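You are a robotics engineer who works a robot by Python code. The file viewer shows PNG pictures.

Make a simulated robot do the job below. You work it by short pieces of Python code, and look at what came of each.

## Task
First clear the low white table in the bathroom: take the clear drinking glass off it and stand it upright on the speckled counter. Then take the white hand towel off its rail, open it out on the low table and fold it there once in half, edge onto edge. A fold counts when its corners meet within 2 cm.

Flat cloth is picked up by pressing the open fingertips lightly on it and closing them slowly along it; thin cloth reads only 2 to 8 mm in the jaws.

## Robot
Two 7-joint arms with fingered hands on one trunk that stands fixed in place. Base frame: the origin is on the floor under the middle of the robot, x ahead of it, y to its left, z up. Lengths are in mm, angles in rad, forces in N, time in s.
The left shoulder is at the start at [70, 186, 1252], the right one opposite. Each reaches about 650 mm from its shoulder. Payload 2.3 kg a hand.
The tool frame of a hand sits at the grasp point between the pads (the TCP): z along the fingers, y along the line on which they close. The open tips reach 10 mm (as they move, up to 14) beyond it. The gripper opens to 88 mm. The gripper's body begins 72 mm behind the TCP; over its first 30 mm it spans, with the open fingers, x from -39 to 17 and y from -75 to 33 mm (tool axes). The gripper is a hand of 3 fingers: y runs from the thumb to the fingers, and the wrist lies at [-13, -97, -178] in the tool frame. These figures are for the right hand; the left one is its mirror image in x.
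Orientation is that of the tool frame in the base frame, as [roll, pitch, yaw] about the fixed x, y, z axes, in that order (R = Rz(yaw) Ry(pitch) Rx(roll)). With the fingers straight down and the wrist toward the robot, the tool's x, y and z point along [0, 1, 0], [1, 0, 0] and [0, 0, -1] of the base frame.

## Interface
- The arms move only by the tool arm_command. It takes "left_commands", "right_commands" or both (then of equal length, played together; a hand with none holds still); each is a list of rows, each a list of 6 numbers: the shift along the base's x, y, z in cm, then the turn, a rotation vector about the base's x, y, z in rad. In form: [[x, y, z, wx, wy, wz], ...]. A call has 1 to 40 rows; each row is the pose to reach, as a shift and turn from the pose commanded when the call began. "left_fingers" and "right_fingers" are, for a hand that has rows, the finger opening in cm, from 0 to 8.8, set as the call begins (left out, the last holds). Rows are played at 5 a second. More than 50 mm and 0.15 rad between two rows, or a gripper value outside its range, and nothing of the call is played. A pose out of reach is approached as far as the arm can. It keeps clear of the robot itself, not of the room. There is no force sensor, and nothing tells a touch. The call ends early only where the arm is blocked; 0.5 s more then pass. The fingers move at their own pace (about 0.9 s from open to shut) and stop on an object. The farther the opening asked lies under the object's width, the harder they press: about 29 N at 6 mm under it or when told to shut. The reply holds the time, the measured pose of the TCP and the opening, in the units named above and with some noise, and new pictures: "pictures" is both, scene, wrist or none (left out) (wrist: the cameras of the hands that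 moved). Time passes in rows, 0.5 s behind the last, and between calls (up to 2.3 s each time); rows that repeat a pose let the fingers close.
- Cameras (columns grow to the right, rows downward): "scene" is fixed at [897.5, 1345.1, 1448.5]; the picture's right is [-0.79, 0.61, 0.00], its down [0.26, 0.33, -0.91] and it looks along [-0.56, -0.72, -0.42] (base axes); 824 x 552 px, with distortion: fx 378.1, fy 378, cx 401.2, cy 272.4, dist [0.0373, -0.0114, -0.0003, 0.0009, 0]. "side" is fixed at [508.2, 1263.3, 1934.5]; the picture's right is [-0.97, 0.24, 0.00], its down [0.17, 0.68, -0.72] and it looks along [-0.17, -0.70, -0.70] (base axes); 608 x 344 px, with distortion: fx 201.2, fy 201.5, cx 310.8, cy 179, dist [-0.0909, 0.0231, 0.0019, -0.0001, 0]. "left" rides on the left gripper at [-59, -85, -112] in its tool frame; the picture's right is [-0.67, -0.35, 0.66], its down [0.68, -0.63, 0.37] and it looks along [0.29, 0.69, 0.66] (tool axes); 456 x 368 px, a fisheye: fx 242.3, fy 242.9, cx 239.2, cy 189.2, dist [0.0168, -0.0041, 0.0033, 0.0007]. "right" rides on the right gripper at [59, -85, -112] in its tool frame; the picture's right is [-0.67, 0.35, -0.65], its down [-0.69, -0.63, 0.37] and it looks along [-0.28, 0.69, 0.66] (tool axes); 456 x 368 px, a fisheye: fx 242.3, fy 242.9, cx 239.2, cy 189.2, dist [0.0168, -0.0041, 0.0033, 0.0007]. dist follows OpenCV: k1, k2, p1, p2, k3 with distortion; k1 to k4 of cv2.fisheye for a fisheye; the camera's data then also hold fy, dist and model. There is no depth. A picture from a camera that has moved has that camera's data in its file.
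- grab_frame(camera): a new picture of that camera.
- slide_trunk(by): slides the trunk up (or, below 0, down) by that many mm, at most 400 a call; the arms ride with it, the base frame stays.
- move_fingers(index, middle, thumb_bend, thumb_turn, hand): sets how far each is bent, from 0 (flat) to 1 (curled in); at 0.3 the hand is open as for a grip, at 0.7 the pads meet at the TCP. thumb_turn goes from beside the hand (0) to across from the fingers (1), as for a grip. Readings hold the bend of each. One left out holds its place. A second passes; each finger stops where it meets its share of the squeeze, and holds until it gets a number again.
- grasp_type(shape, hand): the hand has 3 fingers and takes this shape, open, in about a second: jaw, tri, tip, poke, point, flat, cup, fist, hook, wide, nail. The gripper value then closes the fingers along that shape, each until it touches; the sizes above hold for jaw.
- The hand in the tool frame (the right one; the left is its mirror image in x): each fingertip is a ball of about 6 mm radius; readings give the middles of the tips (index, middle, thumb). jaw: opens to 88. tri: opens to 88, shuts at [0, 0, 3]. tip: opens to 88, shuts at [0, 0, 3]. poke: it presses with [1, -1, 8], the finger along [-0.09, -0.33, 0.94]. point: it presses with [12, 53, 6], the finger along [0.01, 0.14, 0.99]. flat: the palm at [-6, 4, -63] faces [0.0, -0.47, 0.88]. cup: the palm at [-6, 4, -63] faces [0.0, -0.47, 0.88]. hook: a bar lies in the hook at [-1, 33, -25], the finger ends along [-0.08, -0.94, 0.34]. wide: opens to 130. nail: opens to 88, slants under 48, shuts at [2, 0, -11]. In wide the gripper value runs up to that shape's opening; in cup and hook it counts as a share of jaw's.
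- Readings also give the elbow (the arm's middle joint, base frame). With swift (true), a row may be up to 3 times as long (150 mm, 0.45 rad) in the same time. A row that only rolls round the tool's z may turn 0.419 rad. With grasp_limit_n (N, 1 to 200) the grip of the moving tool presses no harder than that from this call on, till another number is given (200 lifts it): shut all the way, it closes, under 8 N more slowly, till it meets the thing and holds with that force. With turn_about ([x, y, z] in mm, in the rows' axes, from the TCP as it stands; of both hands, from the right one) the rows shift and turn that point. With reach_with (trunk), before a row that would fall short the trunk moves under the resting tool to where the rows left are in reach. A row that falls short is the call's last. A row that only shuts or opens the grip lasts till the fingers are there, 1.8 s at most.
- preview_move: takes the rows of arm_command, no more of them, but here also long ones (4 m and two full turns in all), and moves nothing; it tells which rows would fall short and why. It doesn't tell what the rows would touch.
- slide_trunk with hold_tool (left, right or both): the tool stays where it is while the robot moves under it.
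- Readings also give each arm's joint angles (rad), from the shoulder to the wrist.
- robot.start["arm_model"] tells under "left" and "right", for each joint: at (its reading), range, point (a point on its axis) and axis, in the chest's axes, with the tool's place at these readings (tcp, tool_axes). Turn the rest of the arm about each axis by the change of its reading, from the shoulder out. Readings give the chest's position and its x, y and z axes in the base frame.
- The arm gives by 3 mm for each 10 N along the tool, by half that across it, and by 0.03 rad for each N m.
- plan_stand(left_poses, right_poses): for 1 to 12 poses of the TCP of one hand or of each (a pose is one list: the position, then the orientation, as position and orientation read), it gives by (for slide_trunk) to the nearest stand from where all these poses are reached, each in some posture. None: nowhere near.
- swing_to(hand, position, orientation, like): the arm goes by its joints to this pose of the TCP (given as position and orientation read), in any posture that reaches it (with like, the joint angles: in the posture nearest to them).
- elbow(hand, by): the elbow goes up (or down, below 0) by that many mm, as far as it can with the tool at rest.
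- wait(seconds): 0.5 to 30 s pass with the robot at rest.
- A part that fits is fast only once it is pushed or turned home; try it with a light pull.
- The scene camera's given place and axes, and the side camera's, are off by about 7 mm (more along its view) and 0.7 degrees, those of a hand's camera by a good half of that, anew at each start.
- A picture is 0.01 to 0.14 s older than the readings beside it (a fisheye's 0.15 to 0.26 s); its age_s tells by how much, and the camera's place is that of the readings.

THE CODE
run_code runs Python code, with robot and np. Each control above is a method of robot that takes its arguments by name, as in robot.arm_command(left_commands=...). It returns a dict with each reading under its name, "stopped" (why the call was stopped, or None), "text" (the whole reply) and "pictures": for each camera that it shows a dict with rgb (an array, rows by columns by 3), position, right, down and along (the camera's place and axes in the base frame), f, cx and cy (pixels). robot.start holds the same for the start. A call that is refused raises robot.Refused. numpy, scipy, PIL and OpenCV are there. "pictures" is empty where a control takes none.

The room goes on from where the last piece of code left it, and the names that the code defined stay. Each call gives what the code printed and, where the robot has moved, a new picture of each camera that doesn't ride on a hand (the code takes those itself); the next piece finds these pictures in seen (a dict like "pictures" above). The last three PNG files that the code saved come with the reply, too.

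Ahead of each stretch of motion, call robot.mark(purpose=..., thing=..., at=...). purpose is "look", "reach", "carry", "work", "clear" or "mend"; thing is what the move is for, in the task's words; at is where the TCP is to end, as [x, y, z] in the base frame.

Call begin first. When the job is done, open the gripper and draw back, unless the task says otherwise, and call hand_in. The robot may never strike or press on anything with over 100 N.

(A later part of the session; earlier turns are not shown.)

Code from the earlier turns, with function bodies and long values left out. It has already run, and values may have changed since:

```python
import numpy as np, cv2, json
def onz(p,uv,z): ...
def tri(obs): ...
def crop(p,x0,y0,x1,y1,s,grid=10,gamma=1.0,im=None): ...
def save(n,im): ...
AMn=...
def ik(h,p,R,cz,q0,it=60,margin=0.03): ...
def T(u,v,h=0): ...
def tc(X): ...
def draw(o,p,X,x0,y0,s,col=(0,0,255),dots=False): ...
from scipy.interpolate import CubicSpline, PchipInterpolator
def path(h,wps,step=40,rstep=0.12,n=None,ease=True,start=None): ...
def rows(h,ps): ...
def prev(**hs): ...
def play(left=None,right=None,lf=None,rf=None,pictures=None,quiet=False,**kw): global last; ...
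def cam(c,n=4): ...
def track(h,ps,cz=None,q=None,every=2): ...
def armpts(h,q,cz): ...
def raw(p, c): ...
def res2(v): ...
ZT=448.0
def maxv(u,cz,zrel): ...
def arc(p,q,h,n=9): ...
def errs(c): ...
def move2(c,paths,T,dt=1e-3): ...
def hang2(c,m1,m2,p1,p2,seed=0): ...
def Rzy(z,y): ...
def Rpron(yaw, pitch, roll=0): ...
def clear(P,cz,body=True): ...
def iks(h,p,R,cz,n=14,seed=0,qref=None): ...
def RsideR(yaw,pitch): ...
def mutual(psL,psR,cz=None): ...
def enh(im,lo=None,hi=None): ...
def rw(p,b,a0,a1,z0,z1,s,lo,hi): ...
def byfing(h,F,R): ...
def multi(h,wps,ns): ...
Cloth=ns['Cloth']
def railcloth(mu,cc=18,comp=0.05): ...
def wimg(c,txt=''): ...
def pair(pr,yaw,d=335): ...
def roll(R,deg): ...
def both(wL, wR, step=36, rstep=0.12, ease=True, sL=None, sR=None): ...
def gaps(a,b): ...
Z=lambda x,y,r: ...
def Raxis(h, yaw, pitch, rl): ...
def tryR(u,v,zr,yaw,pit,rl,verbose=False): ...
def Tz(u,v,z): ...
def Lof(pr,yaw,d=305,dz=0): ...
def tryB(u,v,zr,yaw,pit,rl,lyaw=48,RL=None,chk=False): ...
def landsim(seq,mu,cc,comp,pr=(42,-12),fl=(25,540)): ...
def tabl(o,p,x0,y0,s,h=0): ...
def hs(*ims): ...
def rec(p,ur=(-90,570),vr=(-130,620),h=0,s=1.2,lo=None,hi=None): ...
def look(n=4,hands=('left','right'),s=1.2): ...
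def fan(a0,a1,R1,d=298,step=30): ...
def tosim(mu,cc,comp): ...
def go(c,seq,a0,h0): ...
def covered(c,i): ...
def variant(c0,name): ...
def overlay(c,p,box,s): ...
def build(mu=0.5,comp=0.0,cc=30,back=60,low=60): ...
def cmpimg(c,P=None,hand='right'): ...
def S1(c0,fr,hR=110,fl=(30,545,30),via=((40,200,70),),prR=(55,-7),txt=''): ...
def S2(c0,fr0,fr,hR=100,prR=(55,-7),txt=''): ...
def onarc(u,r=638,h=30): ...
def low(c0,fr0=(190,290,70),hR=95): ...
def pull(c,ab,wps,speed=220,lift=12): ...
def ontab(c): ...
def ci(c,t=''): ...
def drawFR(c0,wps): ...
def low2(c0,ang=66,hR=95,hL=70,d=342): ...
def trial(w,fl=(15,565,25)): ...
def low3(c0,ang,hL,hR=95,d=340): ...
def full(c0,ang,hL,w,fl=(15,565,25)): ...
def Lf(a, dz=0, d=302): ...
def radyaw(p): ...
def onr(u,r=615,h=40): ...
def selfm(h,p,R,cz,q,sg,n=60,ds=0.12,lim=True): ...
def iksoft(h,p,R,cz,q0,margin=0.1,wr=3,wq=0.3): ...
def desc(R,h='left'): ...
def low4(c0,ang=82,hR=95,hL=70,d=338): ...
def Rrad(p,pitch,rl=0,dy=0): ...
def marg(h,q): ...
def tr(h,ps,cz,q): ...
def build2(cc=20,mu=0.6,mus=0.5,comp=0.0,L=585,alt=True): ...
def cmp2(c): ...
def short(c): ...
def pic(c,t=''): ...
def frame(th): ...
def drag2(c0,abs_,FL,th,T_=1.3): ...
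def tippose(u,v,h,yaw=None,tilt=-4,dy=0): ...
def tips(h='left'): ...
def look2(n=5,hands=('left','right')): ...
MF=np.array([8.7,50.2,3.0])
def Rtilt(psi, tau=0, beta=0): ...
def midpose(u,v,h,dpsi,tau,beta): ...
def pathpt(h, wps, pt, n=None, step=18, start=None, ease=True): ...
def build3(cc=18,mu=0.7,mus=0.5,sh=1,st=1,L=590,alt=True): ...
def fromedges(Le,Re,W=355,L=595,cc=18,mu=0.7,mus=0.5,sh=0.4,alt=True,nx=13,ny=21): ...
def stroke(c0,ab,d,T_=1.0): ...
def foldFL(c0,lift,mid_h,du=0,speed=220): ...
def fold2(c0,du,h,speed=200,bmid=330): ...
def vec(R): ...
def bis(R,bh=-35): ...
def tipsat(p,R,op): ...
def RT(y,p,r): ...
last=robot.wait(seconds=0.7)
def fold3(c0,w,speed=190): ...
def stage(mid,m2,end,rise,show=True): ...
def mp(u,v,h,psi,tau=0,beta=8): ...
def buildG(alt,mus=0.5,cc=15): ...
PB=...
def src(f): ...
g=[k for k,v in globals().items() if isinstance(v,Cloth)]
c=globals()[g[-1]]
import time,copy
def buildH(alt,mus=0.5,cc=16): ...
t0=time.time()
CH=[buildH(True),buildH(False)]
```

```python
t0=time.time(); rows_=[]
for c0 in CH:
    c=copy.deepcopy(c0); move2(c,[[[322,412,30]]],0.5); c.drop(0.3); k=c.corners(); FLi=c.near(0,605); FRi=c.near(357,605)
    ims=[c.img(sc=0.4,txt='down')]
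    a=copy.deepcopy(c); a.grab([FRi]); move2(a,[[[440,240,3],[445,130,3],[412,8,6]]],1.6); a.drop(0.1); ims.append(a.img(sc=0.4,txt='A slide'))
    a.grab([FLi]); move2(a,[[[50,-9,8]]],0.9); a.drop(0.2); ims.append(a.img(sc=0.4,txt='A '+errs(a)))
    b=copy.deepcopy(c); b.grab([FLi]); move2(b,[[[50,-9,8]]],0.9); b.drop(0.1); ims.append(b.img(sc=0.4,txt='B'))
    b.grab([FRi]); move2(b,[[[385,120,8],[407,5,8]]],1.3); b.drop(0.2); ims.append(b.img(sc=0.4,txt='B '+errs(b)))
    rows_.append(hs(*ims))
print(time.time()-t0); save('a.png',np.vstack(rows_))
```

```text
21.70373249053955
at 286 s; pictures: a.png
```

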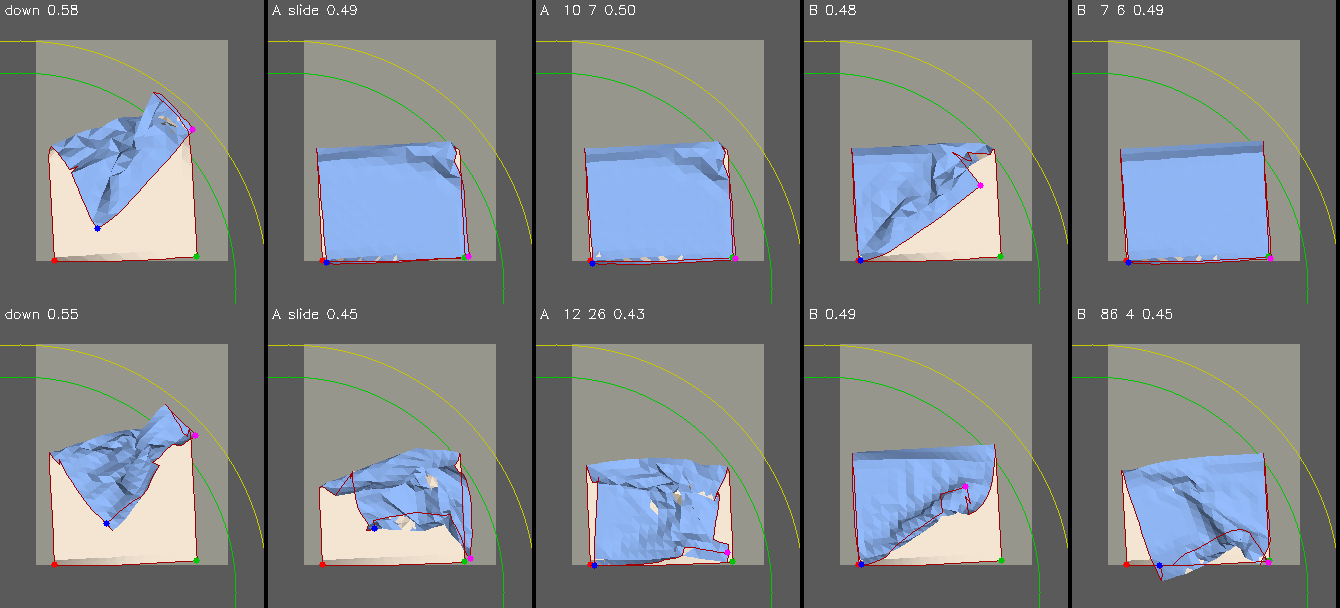

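```python
cz=last['chest position'][2]; q0=np.array(last['left_joint angles']); print(AMn['left']['rng'].round(2).tolist())
for (u,v,h,psi,tau,beta) in [(322,412,36,68,0,-30),(322,410,36,68,0,-38),(322,408,38,75,12,-32),(322,405,40,68,0,-35)]:
    ps=path('left',[(T(u,v,h),Rtilt(psi+34.7,tau,beta))],step=20)
    print((u,v,h,psi,tau,beta)); q=track('left',ps,every=10); X,r_,_,_=armpts('left',q,cz); print(' lowest',(X[:,2]-ZT-r_).round(0)); 
    r=robot.preview_move(left_commands=rows('left',ps)); print(' ',r['text'][:200])
for dpsi,tau,beta in [(20,20,8),(35,30,8),(45,35,10),(55,40,10),(55,45,14),(60,50,14),(50,45,14)]:
    o=[];q=q0
    for u,v in [(398,318),(428,240),(433,150),(418,67),(398,18)]:
        p,R=midpose(u,v,8.3,dpsi,tau,beta); q,e,a=ik('left',p,R,cz,q); o.append((round(e),q.round(1).tolist()))
    print(dpsi,tau,beta,o[0],o[2],o[4])
```

```text
[[-1.15, 2.97], [-0.4, 2.57], [-2.57, 2.57], [0.03, 2.51], [-2.86, 2.86], [-2.01, 2.01], [-3.0, 3.0]]
(322, 412, 36, 68, 0, -30)
1 [110. 774. 546.] [-1.06, 1.99, 2.05, 0.78, 2.02, 0.12, -1.29] e 0 0.00 elb [141. 403. 723.] wr [136. 603. 651.] d 424
6 [ 91. 790. 484.] [0.08, 1.38, 2.53, 0.21, 0.81, 0.41, -1.74] e 5 0.01 elb [ 94. 408. 640.] wr [115. 613. 589.] d 442
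 lowest [ 51.   2.  27.  80.  64.  67. 107.  71. 152. 132.]
  every row is in reach
left fingertips at the last pose, as now bent (base frame): [[97.0, 790.0, 481.0], [82.0, 788.0, 479.0], [96.0, 783.0, 476.0]]
(322, 410, 36, 68, 0, -38)
1 [111. 774. 546.] [-1.12, 2.01, 2.04, 0.8, 1.93, 0.1, -1.14] e 0 0.00 elb [146. 402. 721.] wr [137. 601. 649.] d 423
6 [ 92. 788. 484.] [-0.1, 1.38, 2.54, 0.36, 0.39, 0.49, -1.18] e 0 0.00 elb [ 84. 408. 637.] wr [120. 604. 564.] d 441
 lowest [ 56.  -5.  26.  79.  55.  50.  82.  52. 149. 118.]
  every row is in reach
left fingertips at the last pose, as now bent (base frame): [[98.0, 789.0, 481.0], [83.0, 787.0, 480.0], [97.0, 782.0, 475.0]]
(322, 408, 38, 75, 12, -32)
1 [111. 774. 546.] [-1.12, 2.01, 2.02, 0.8, 2.05, 0.08, -1.22] e 0 0.00 elb [146. 402. 721.] wr [135. 602. 650.] d 423
6 [ 93. 787. 486.] [-0.48, 1.5, 2.54, 0.49, 0.73, 0.38, -0.94] e 0 0.00 elb [ 74. 413. 661.] wr [105. 607. 580.] d 438
 lowest [ 54.   2.  28.  79.  60.  60.  97.  76. 173. 138.]
  every row is in reach
left fingertips at the last pose, as now bent (base frame): [[100.0, 787.0, 484.0], [85.0, 785.0, 480.0], [99.0, 780.0, 478.0]]
(322, 405, 40, 68, 0, -35)
1 [110. 774. 544.] [-1.12, 2.0, 2.05, 0.79, 1.94, 0.1, -1.15] e 0 0.00 elb [145. 402. 720.] wr [136. 602. 647.] d 424
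5 [ 95. 784. 488.] [-0.31, 1.48, 2.54, 0.5, 0.63, 0.51, -1.17] e 0 0.00 elb [ 78. 413. 658.] wr [122. 604. 578.] d 438
 lowest [ 58.   1.  30.  83.  62.  60.  95.  63. 170. 135.]
  every row is in reach
left fingertips at the last pose, as now bent (base frame): [[101.0, 784.0, 485.0], [86.0, 783.0, 484.0], [100.0, 778.0, 479.0]]
20 20 8 (6, [0.6, 1.4, 2.5, 0.2, 1.6, 0.8, -2.6]) (0, [0.3, 1.7, 2.4, 1.2, 1.5, 0.6, -1.9]) (0, [0.2, 1.8, 2.5, 1.8, 1.1, 0.7, -1.4])
35 30 8 (0, [-0.0, 1.6, 2.5, 0.6, 1.9, 0.6, -2.0]) (0, [-0.1, 1.8, 2.5, 1.4, 1.3, 0.5, -1.1]) (0, [0.1, 1.8, 2.5, 1.9, 0.8, 0.7, -0.7])
45 35 10 (0, [-0.0, 1.6, 2.5, 0.7, 1.7, 0.6, -1.5]) (0, [0.0, 1.7, 2.5, 1.4, 1.1, 0.7, -0.8]) (0, [0.2, 1.7, 2.5, 1.9, 0.7, 0.9, -0.6])
55 40 10 (3, [-1.1, 2.0, 2.5, 0.8, 2.8, 0.2, -1.4]) (0, [-1.1, 2.5, 2.4, 1.4, 2.8, -0.1, -1.2]) (15, [-0.8, 2.5, 2.5, 1.8, 2.8, -0.4, -1.6])
55 45 14 (0, [-1.0, 1.9, 2.5, 0.8, 2.8, 0.2, -1.5]) (0, [-1.0, 2.4, 2.4, 1.4, 2.8, -0.2, -1.3]) (10, [-0.8, 2.5, 2.5, 1.9, 2.8, -0.5, -1.5])
60 50 14 (0, [-1.1, 2.0, 2.5, 0.9, 2.3, 0.1, -0.7]) (2, [-1.1, 2.5, 2.4, 1.5, 2.8, -0.3, -1.0]) (15, [-0.9, 2.5, 2.5, 1.9, 2.8, -0.6, -1.4])
50 45 14 (0, [-0.5, 1.8, 2.5, 0.8, 2.2, 0.2, -1.2]) (0, [-1.1, 2.5, 2.3, 1.5, 2.4, -0.4, -0.7]) (6, [-0.8, 2.5, 2.5, 1.9, 2.8, -0.5, -1.6])
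at 286 s; pictures: scene, side
```

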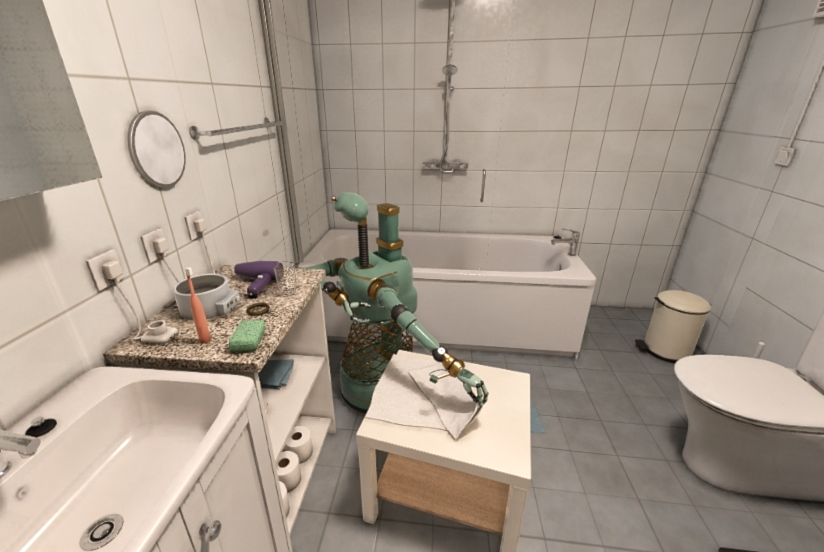

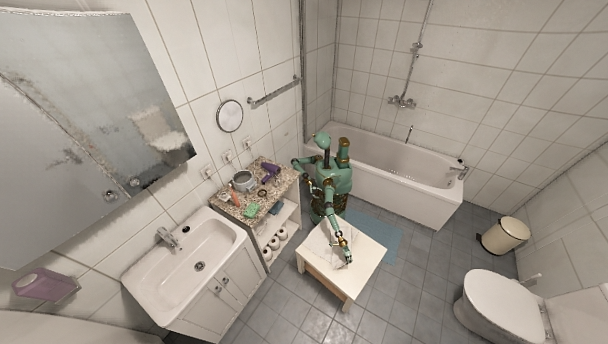

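```python
Rd=Rtilt(73+34.7,10,-30); pd=T(322,404,40)
ps1=path('left',[(pd,Rd)],step=20)
st=(pd,Rd)
ps2=[(pd,Rd),(pd,Rd),(pd+[0,0,3],Rd),(pd+[0,-2,12],Rd)]
hov=midpose(400,314,55,40,33,8)
ps3=path('left',[(T(335,380,85),Rtilt(76+34.7,18,-18)),hov],step=30,start=ps2[-1])
q=track('left',ps1+ps2+ps3,every=2); print(len(ps1),len(ps2),len(ps3))
for p,R in ps3: print(tipsat(p,R,88))
r=prev(left=ps1+ps2+ps3)
```

```text
1 [110. 774. 544.] [-1.12, 2.01, 2.03, 0.8, 2.05, 0.07, -1.23] e 0 0.00 elb [145. 402. 721.] wr [134. 602. 649.] d 423
3 [101. 780. 508.] [-1.12, 1.81, 2.36, 0.67, 1.25, 0.19, -0.68] e 0 0.00 elb [112. 412. 698.] wr [116. 606. 611.] d 431
5 [ 95. 783. 488.] [-1.12, 1.71, 2.54, 0.65, 0.91, 0.24, -0.47] e 5 0.01 elb [ 97. 414. 687.] wr [104. 604. 591.] d 432
7 [ 95. 783. 488.] [-1.12, 1.71, 2.54, 0.65, 0.91, 0.24, -0.47] e 5 0.01 elb [ 97. 414. 687.] wr [104. 604. 591.] d 432
9 [ 95. 781. 500.] [-1.11, 1.75, 2.44, 0.64, 1.03, 0.2, -0.51] e 0 0.00 elb [102. 414. 692.] wr [106. 606. 601.] d 432
11 [110. 775. 528.] [-1.12, 1.9, 2.01, 0.69, 1.18, -0.14, -0.15] e 0 0.00 elb [123. 409. 710.] wr [106. 611. 647.] d 430
13 [141. 761. 533.] [-1.12, 1.94, 1.9, 0.66, 1.16, -0.38, 0.11] e 0 0.00 elb [131. 407. 717.] wr [117. 614. 670.] d 431
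15 [187. 738. 528.] [-1.12, 2.03, 1.91, 0.71, 1.17, -0.5, 0.27] e 0 0.00 elb [147. 401. 725.] wr [143. 608. 677.] d 429
17 [229. 717. 519.] [-1.12, 2.1, 2.0, 0.77, 1.15, -0.54, 0.38] e 0 0.00 elb [162. 394. 729.] wr [169. 599. 673.] d 425
18 [237. 713. 517.] [-1.12, 2.11, 2.02, 0.78, 1.14, -0.54, 0.4] e 0 0.00 elb [164. 393. 730.] wr [174. 597. 671.] d 425
5 4 9
[[341.0, 441.0, 84.0], [328.0, 446.0, 82.0], [311.0, 356.0, 37.0]]
[[347.0, 433.0, 98.0], [334.0, 438.0, 94.0], [318.0, 344.0, 59.0]]
[[354.0, 422.0, 99.0], [341.0, 426.0, 94.0], [327.0, 329.0, 68.0]]
[[363.0, 406.0, 94.0], [350.0, 410.0, 89.0], [338.0, 311.0, 72.0]]
[[373.0, 386.0, 89.0], [361.0, 389.0, 83.0], [351.0, 288.0, 76.0]]
[[386.0, 363.0, 81.0], [374.0, 365.0, 75.0], [364.0, 264.0, 77.0]]
[[398.0, 339.0, 73.0], [386.0, 341.0, 66.0], [378.0, 240.0, 77.0]]
[[407.0, 321.0, 66.0], [395.0, 322.0, 59.0], [388.0, 223.0, 75.0]]
[[411.0, 313.0, 63.0], [400.0, 314.0, 55.0], [392.0, 215.0, 74.0]]
every row is in reach
left fingertips at the last pose, as now bent (base frame): [[244.0, 713.0, 517.0], [234.0, 707.0, 507.0], [246.0, 704.0, 516.0]]
at 286 s; pictures: scene, side
```

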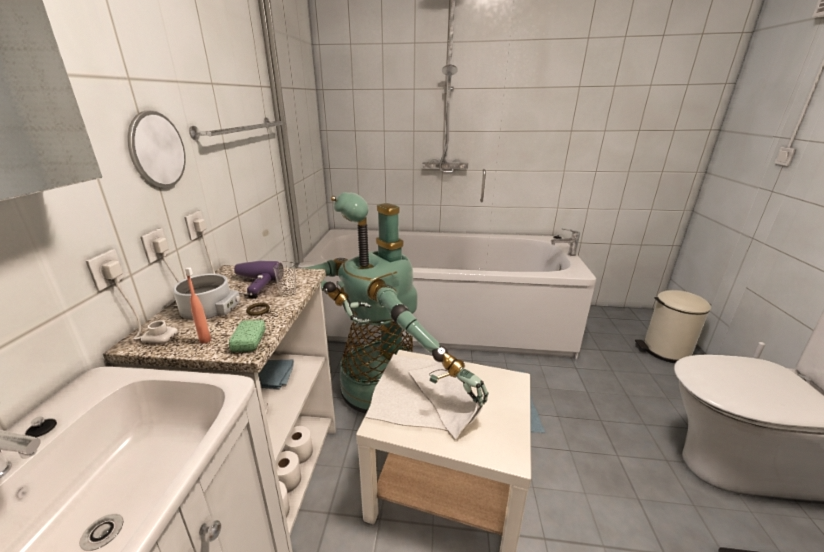

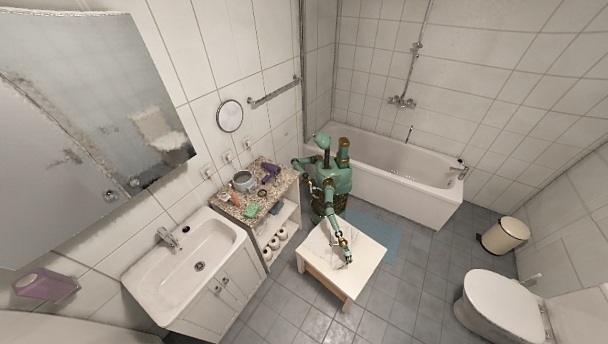

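```python
robot.mark(purpose='mend',thing='white hand towel: lay the drawn-out fold down',at=pd.round(0).tolist())
play(left=ps1)
robot.mark(purpose='clear',thing='white hand towel',at=T(326,396,62).round(0).tolist())
ps2=[(pd,Rd),(pd,Rd),(pd+[0,0,2],Rd),(T(323,402,50),Rd),(T(326,396,62),Rtilt(74+34.7,12,-27))]
play(left=ps2,lf=40)
print(tc(tips()).round(1), last['left_bend'])
PB=look2(5)
```

```text
left p [ 96.6 782.1 486.2] err [ 1.2 -1.3 -1.8] rot err 0.008 w 0.0 q [-0.838, 1.684, 2.416, 0.658, 0.876, 0.295, -0.599] elbow [90.2, 411.8, 687.5]
t 287.6 chest [2.2, 2.5, 692.3] stopped None
left p [104.6 777.5 509.6] err [ 1.3 -1.6 -0.4] rot err 0.005 w 39.9 q [-0.764, 1.803, 2.147, 0.752, 0.969, 0.187, -0.456] elbow [100.7, 413.7, 714.6]
t 290.9 chest [2.0, 3.0, 699.9] stopped None
[[337.8 415.4  71.3]
 [325.1 420.9  70.5]
 [320.3 371.2  46.7]] [0.52, 0.52, 0.52, 1.0]
at 291 s; pictures: scene, side, a.png, b.png
```

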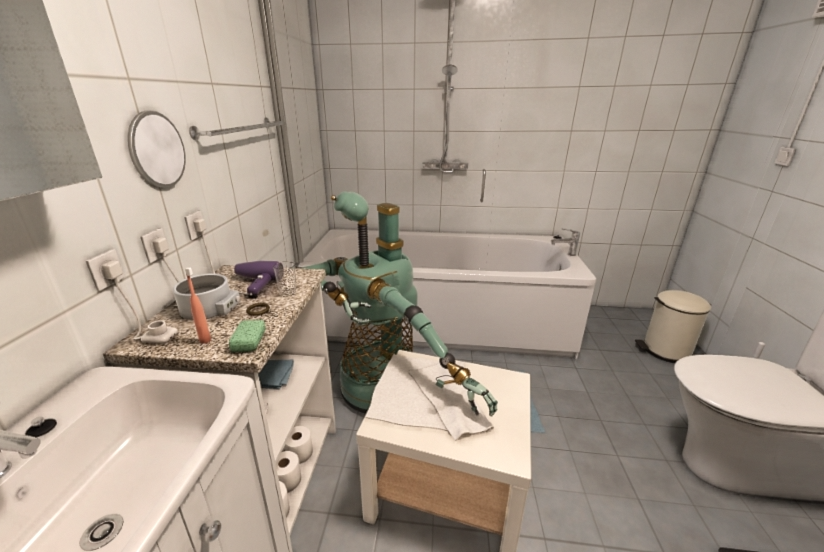

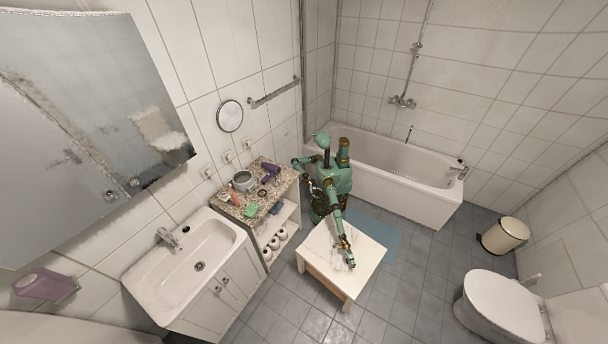

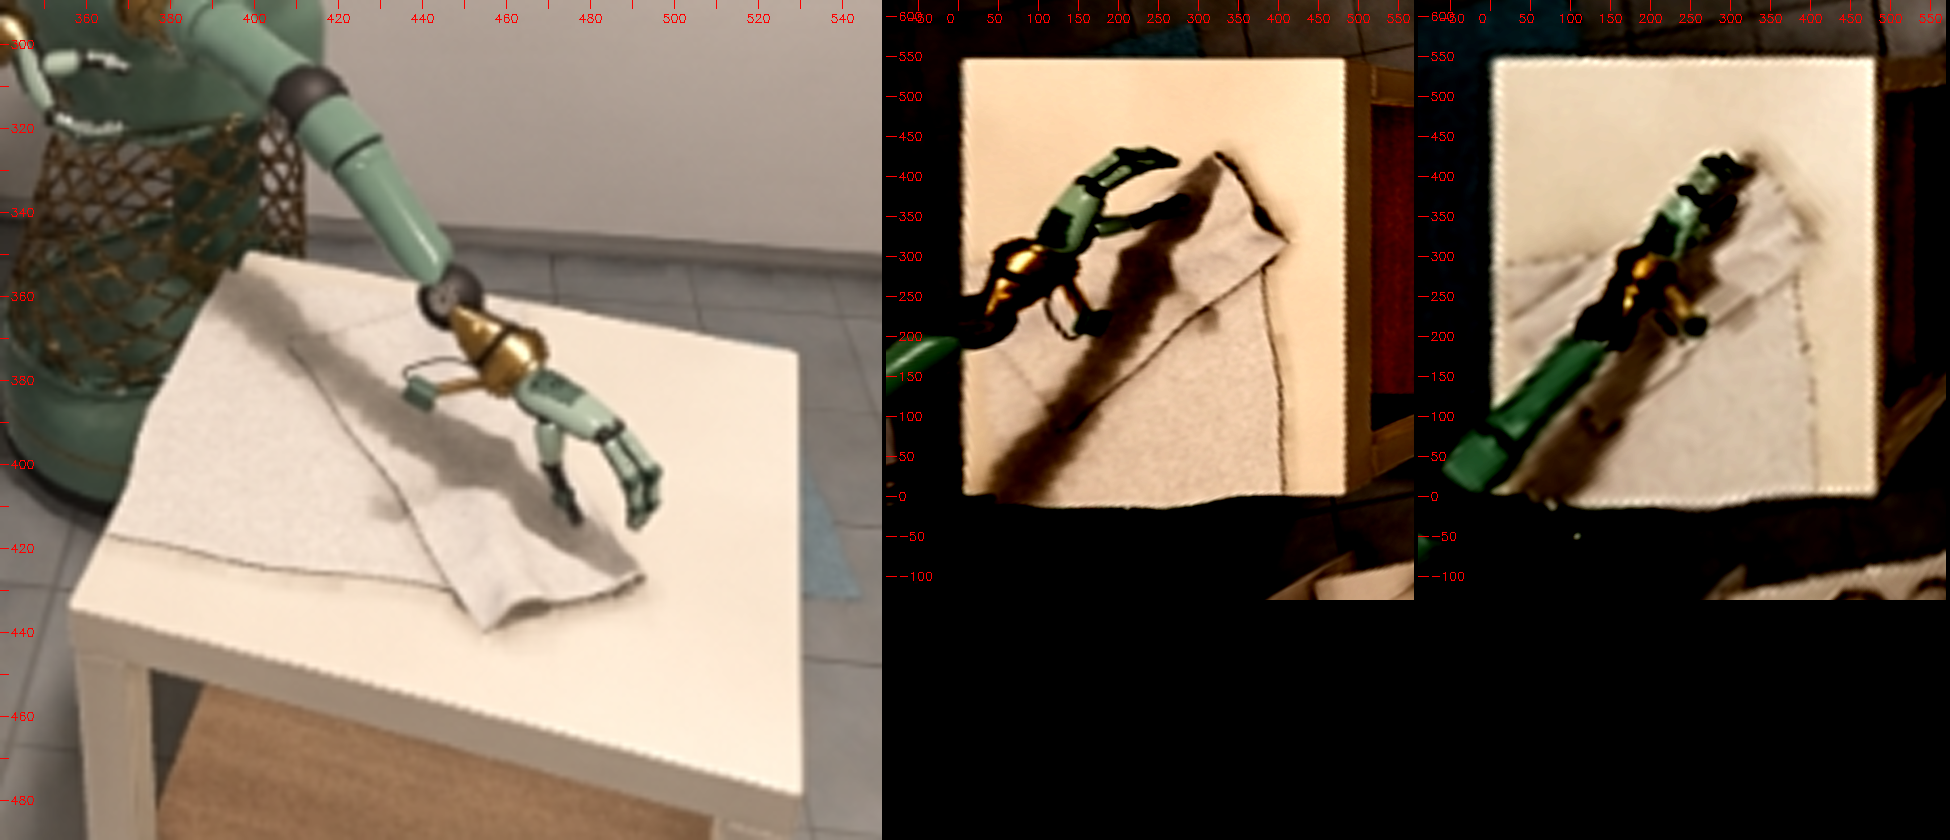

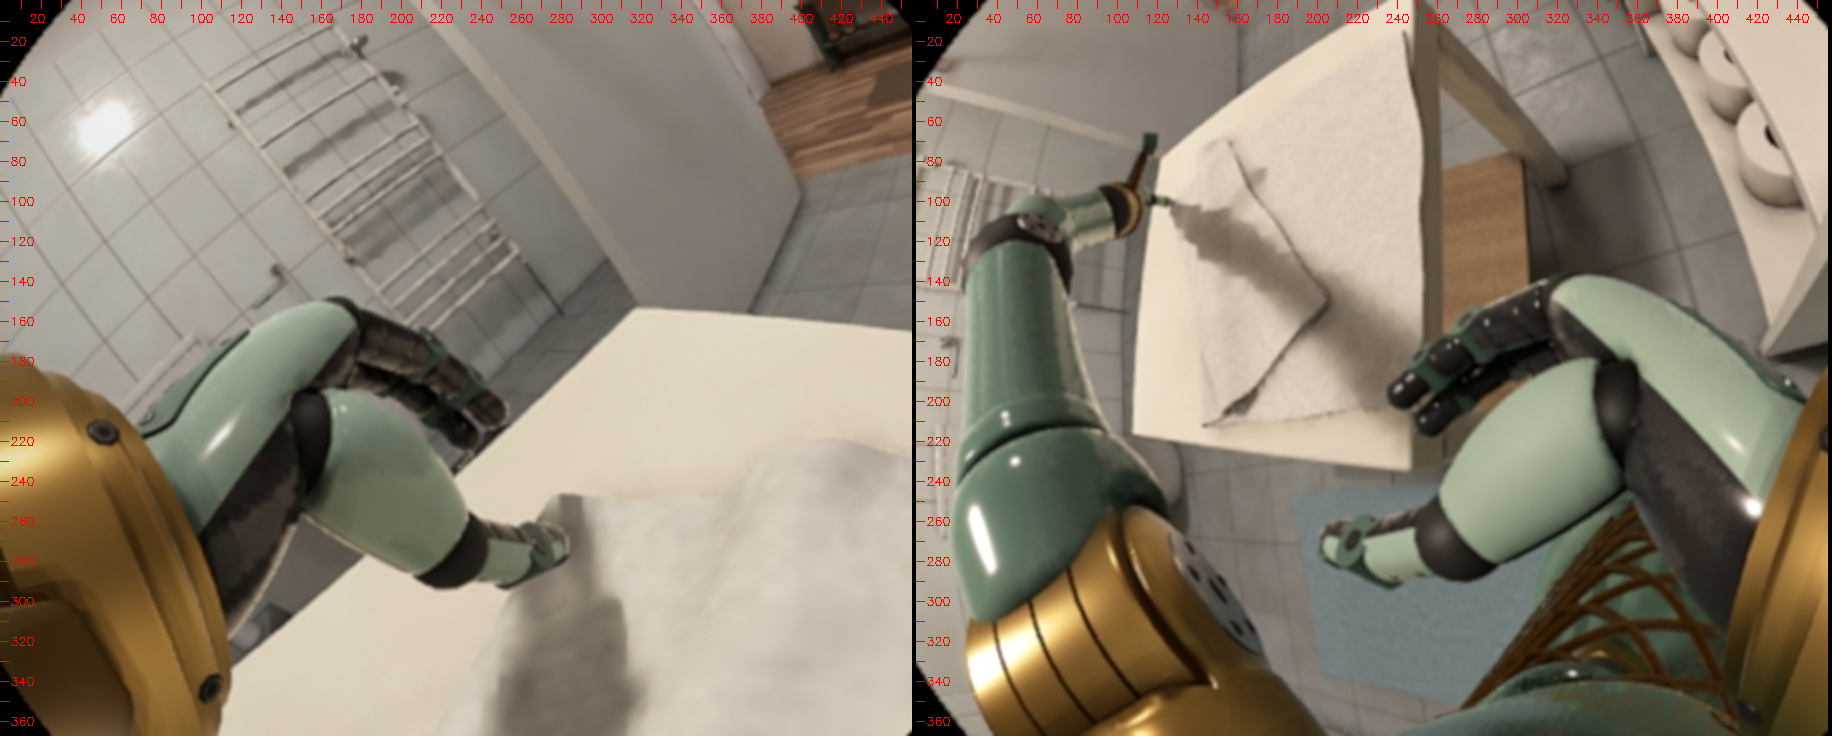

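```python
S=cam('scene',10); o=crop(S,430,405,505,450,14); 
print(tc(onz(S,(454.7,439.6),ZT+3)))
hov=midpose(398,316,50,40,33,8)
ps3=path('left',[(T(342,368,85),Rtilt(77+34.7,20,-14)),hov],step=28)
for p,R in ps3: print(tipsat(p,R,88))
r=prev(left=ps3)
if 'every row is in reach' in r['text']:
    robot.mark(purpose='reach',thing='white hand towel: far right corner',at=hov[0].round(0).tolist())
    play(left=ps3,lf=88)
    print(tc(tips()).round(1), last['left_bend'])
    PB=look2(5,hands=('left',))
save('c.png',o)
```

```text
[410.9 316.6   3. ]
[[346.0, 435.0, 88.0], [333.0, 440.0, 85.0], [317.0, 348.0, 45.0]]
[[351.0, 426.0, 96.0], [339.0, 431.0, 92.0], [324.0, 335.0, 61.0]]
[[358.0, 415.0, 97.0], [346.0, 419.0, 92.0], [332.0, 321.0, 70.0]]
[[367.0, 398.0, 92.0], [354.0, 402.0, 87.0], [342.0, 302.0, 74.0]]
[[377.0, 379.0, 87.0], [365.0, 381.0, 81.0], [355.0, 281.0, 77.0]]
[[387.0, 358.0, 79.0], [376.0, 360.0, 73.0], [367.0, 259.0, 77.0]]
[[398.0, 337.0, 70.0], [386.0, 339.0, 63.0], [378.0, 238.0, 75.0]]
[[406.0, 322.0, 62.0], [394.0, 323.0, 55.0], [387.0, 223.0, 71.0]]
[[409.0, 315.0, 58.0], [398.0, 316.0, 50.0], [391.0, 217.0, 69.0]]
every row is in reach
left fingertips at the last pose, as now bent (base frame): [[230.0, 738.0, 508.0], [220.0, 731.0, 500.0], [250.0, 688.0, 512.0]]
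left p [236.7 712.1 509.9] err [ 2.  -1.1 -2.3] rot err 0.007 w 80.6 q [-0.012, 1.824, 2.239, 0.846, -1.126, -0.471, 1.532] elbow [84.5, 414.1, 740.7]
t 294.1 chest [2.2, 3.0, 699.8] stopped None
[[409.9 312.4  56.6]
 [398.3 313.5  47.6]
 [390.6 215.2  67.7]] [0.3, 0.3, 0.37, 0.97]
at 302 s; pictures: scene, side, a.png, b.png, c.png
```

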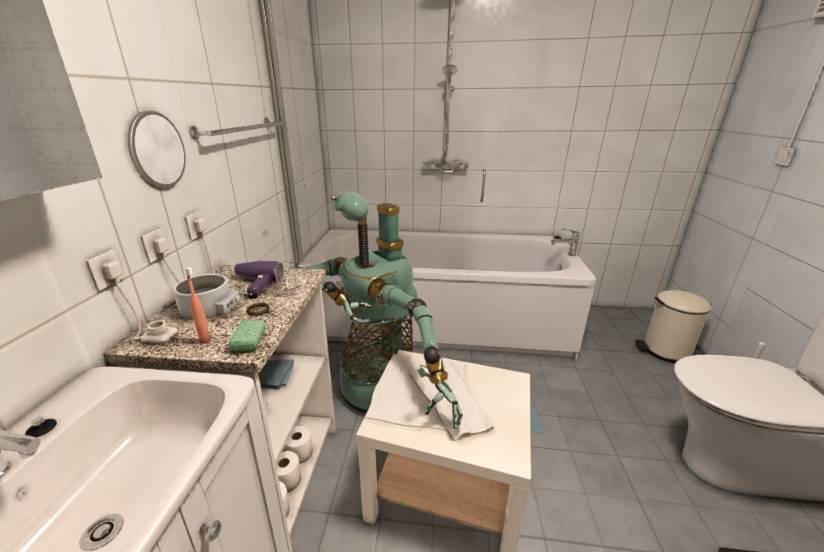

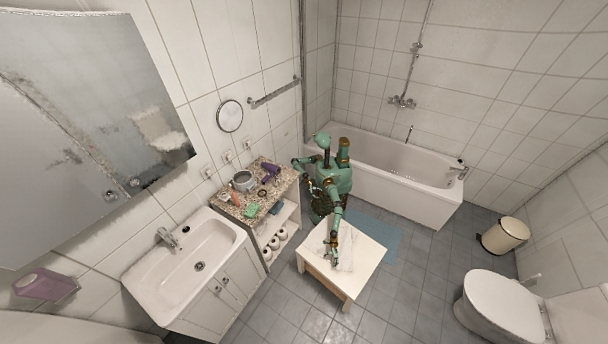

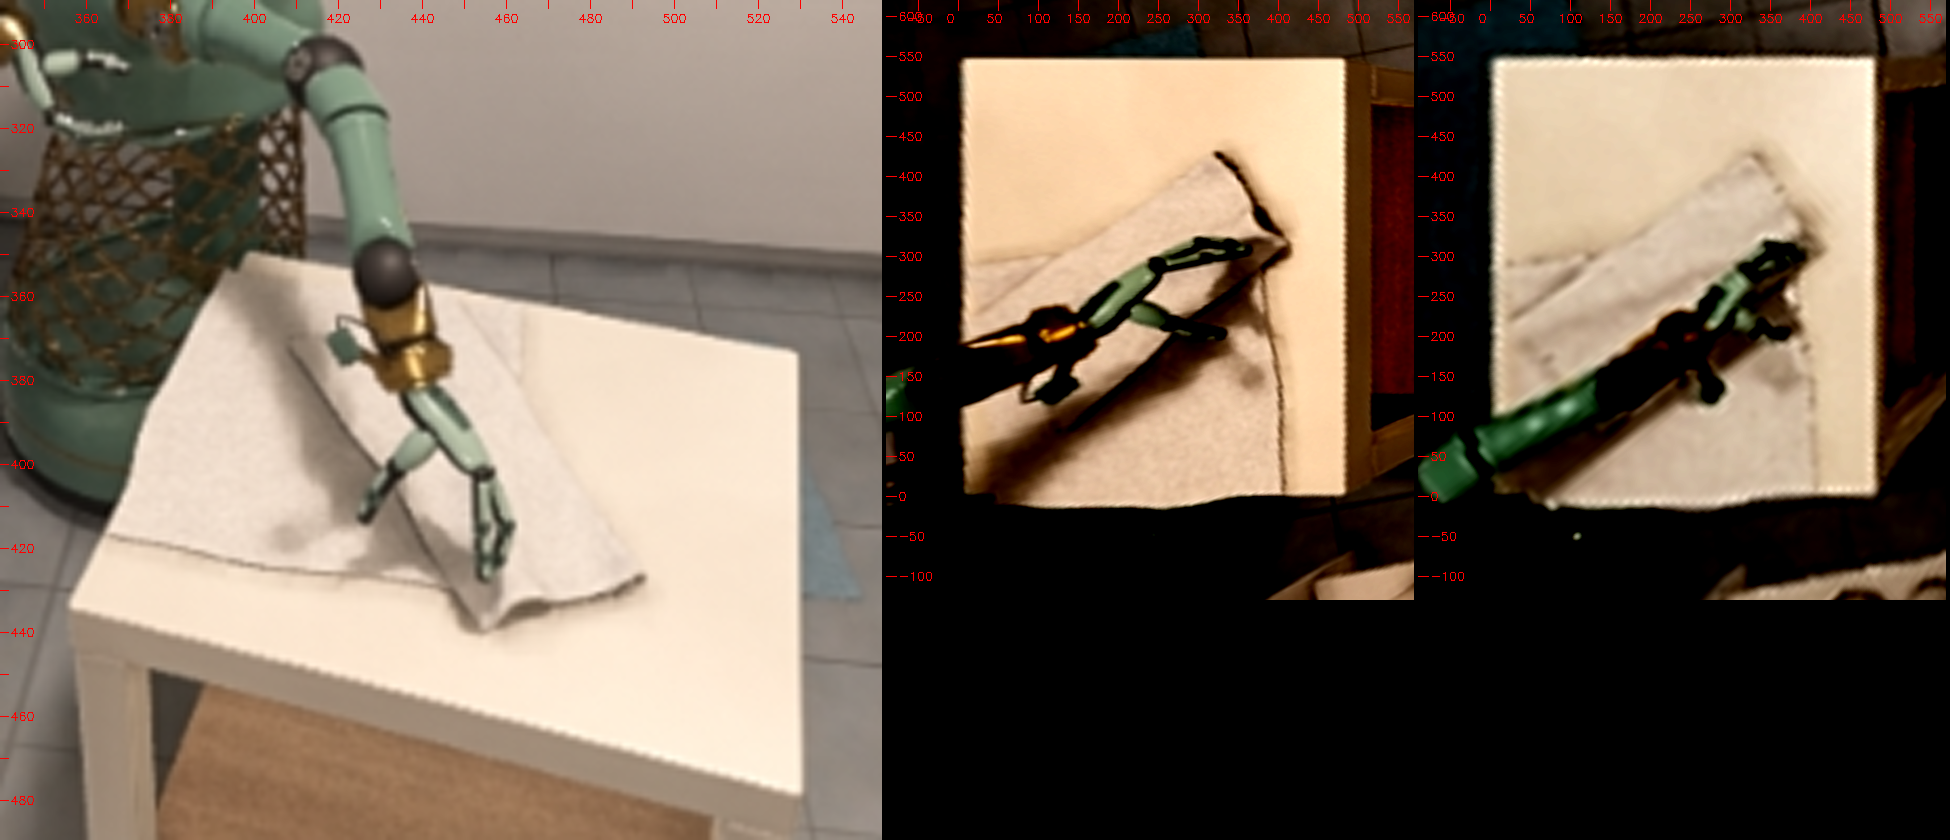

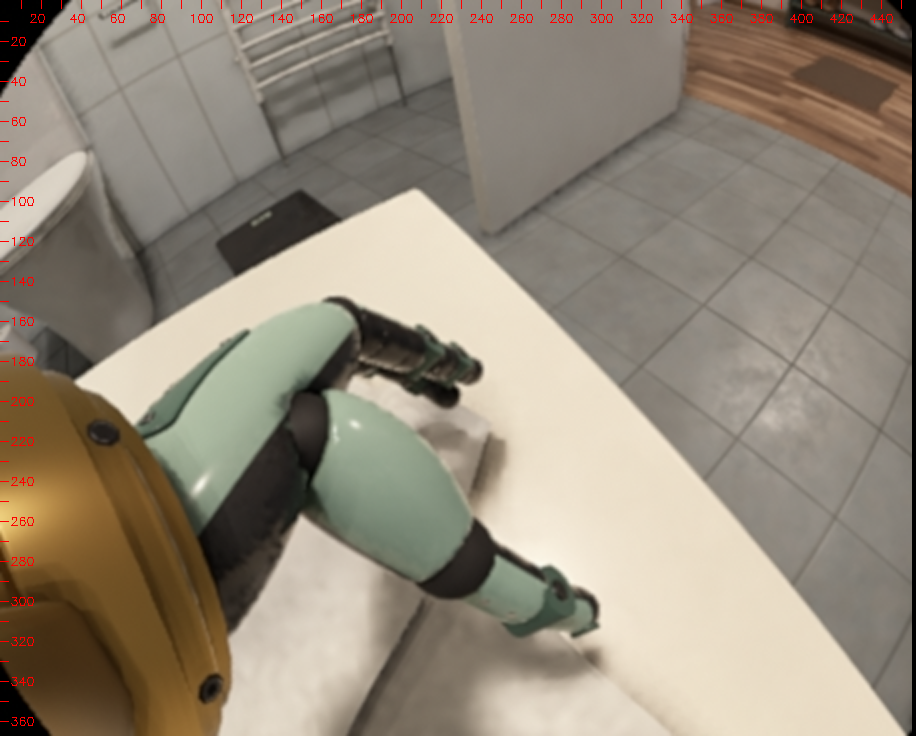

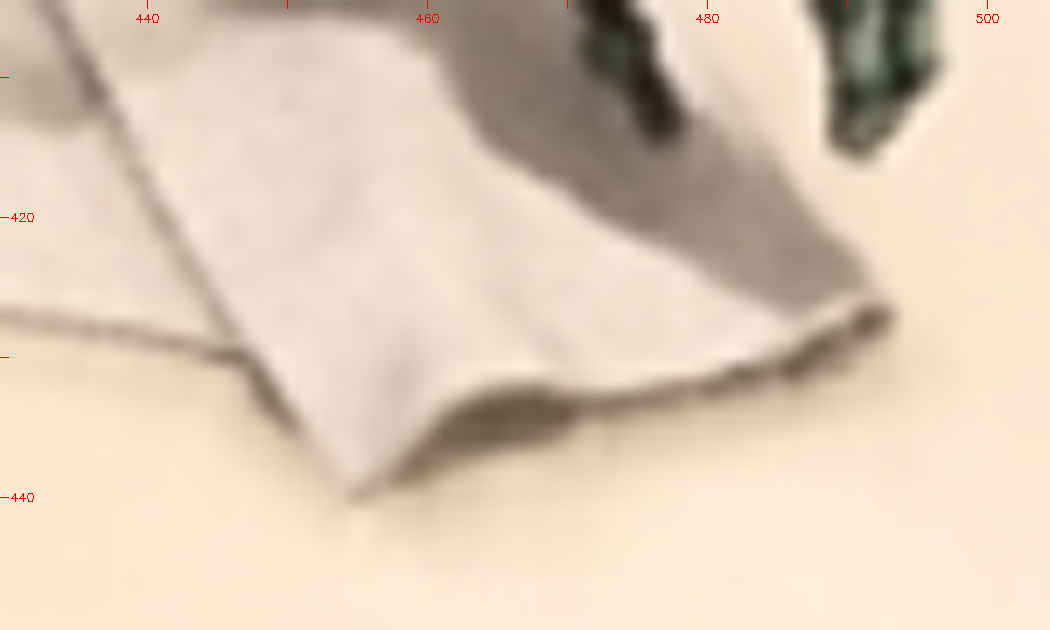

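```python
last=robot.grab_frame(camera='left') if False else last
L=PB['left']; o=crop(L,190,170,290,270,8)
for v in (300,310,320,330): draw(o,L,np.array([T(u,v,3) for u in range(380,431,10)]),190,170,8,dots=True)
draw(o,L,T(410,320,3)[None],190,170,8,col=(255,0,0),dots=True)
draw(o,L,tips(),190,170,8,col=(0,255,0),dots=True)
save('a.png',o)
X,res=tri([(PB['scene'],(454.7,440)),(L,(244.5,215))]); print(tc(X),res, tc(onz(L,(244.5,215),ZT+3)))
```

```text
[411.3 316.4   1.4] [array([-0.1,  0. ]), array([-0.3, -0.2])] [411.2 315.2   3. ]
at 302 s; pictures: a.png
```

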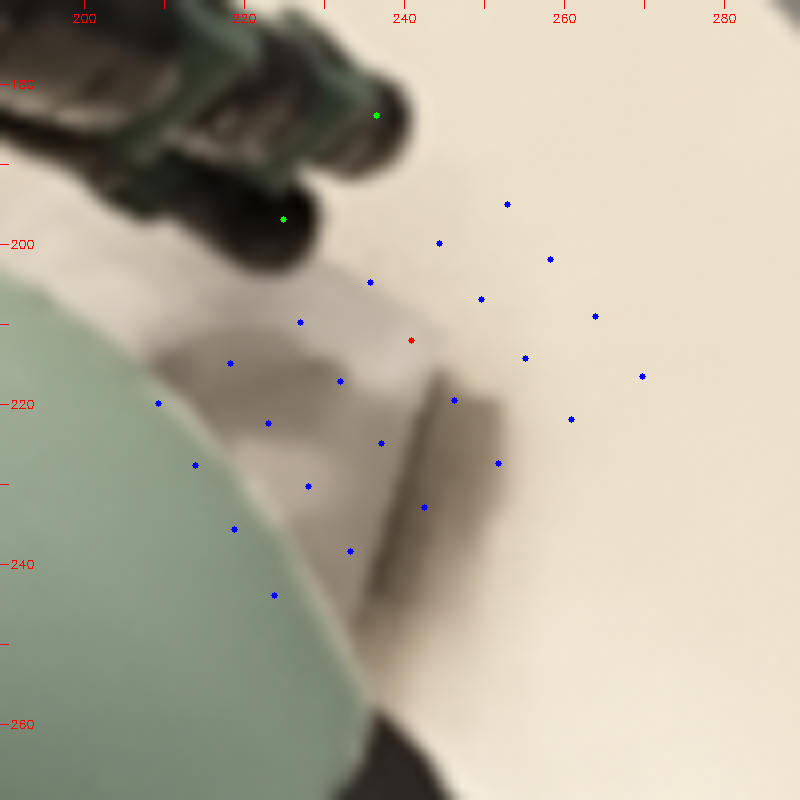

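```python
HP_=8.6
dn=pathpt('left',[midpose(396,319,16,40,33,9),midpose(396,319,HP_,40,33,9)],MF,step=14)
sl1=pathpt('left',[midpose(410,275,HP_,40,32,10),midpose(422,220,HP_,40,30,11),midpose(426,165,HP_,40,28,12)],MF,step=15,start=dn[-1])
print(len(dn),len(sl1)); track('left',dn+sl1,every=4); r=prev(left=dn+sl1)
if 'every row is in reach' in r['text']:
    robot.mark(purpose='reach',thing='white hand towel: far right corner',at=dn[-1][0].round(0).tolist())
    play(left=dn); print(tc(tips()).round(1), last['left_bend'])
    L=cam('left',1); o=crop(L,170,150,290,270,7); save('c.png',o)
    tp_=tc(tips())[1]
    if abs(tp_[0]-396)<5 and abs(tp_[1]-317)<5 and tp_[2]<11:
        robot.mark(purpose='work',thing='white hand towel: draw the far right corner onto the near one',at=sl1[-1][0].round(0).tolist())
        play(left=sl1); print(tc(tips()).round(1), last['left_bend'])
    PB=look2(3)
```

```text
5 13
1 [234. 714. 507.] [-0.01, 1.75, 2.3, 0.76, -1.14, -0.51, 1.46] e 0 0.00 elb [ 86. 414. 725.] wr [171. 598. 661.] d 426
5 [231. 715. 472.] [-0.01, 1.6, 2.44, 0.63, -1.27, -0.52, 1.42] e 0 0.00 elb [ 88. 415. 691.] wr [168. 601. 627.] d 433
9 [266. 684. 472.] [-0.06, 1.69, 2.44, 0.87, -1.38, -0.49, 1.63] e 0 0.00 elb [ 89. 415. 713.] wr [196. 579. 631.] d 419
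13 [302. 645. 473.] [-0.1, 1.75, 2.54, 1.06, -1.56, -0.54, 1.79] e 0 0.00 elb [ 92. 413. 725.] wr [226. 552. 636.] d 403
17 [330. 605. 474.] [0.07, 1.72, 2.54, 1.23, -1.77, -0.68, 1.88] e 0 0.00 elb [ 88. 414. 723.] wr [251. 522. 641.] d 386
18 [333. 601. 474.] [0.08, 1.72, 2.54, 1.24, -1.79, -0.69, 1.88] e 0 0.00 elb [ 87. 414. 723.] wr [253. 519. 642.] d 385
every row is in reach
left fingertips at the last pose, as now bent (base frame): [[330.0, 648.0, 463.0], [318.0, 645.0, 456.0], [345.0, 551.0, 482.0]]
left p [232.9 714.8 474. ] err [ 1.4 -0.1  2.4] rot err 0.012 w 80.3 q [-0.021, 1.665, 2.323, 0.719, -1.197, -0.456, 1.487] elbow [87.8, 415.8, 705.1]
t 306.2 chest [2.6, 2.4, 699.0] stopped None
[[408.3 316.7  20.1]
 [398.4 316.2  12.4]
 [389.  219.7  32.5]] [0.3, 0.31, 0.37, 0.97]
at 313 s; pictures: scene, side, c.png, a.png, b.png
```

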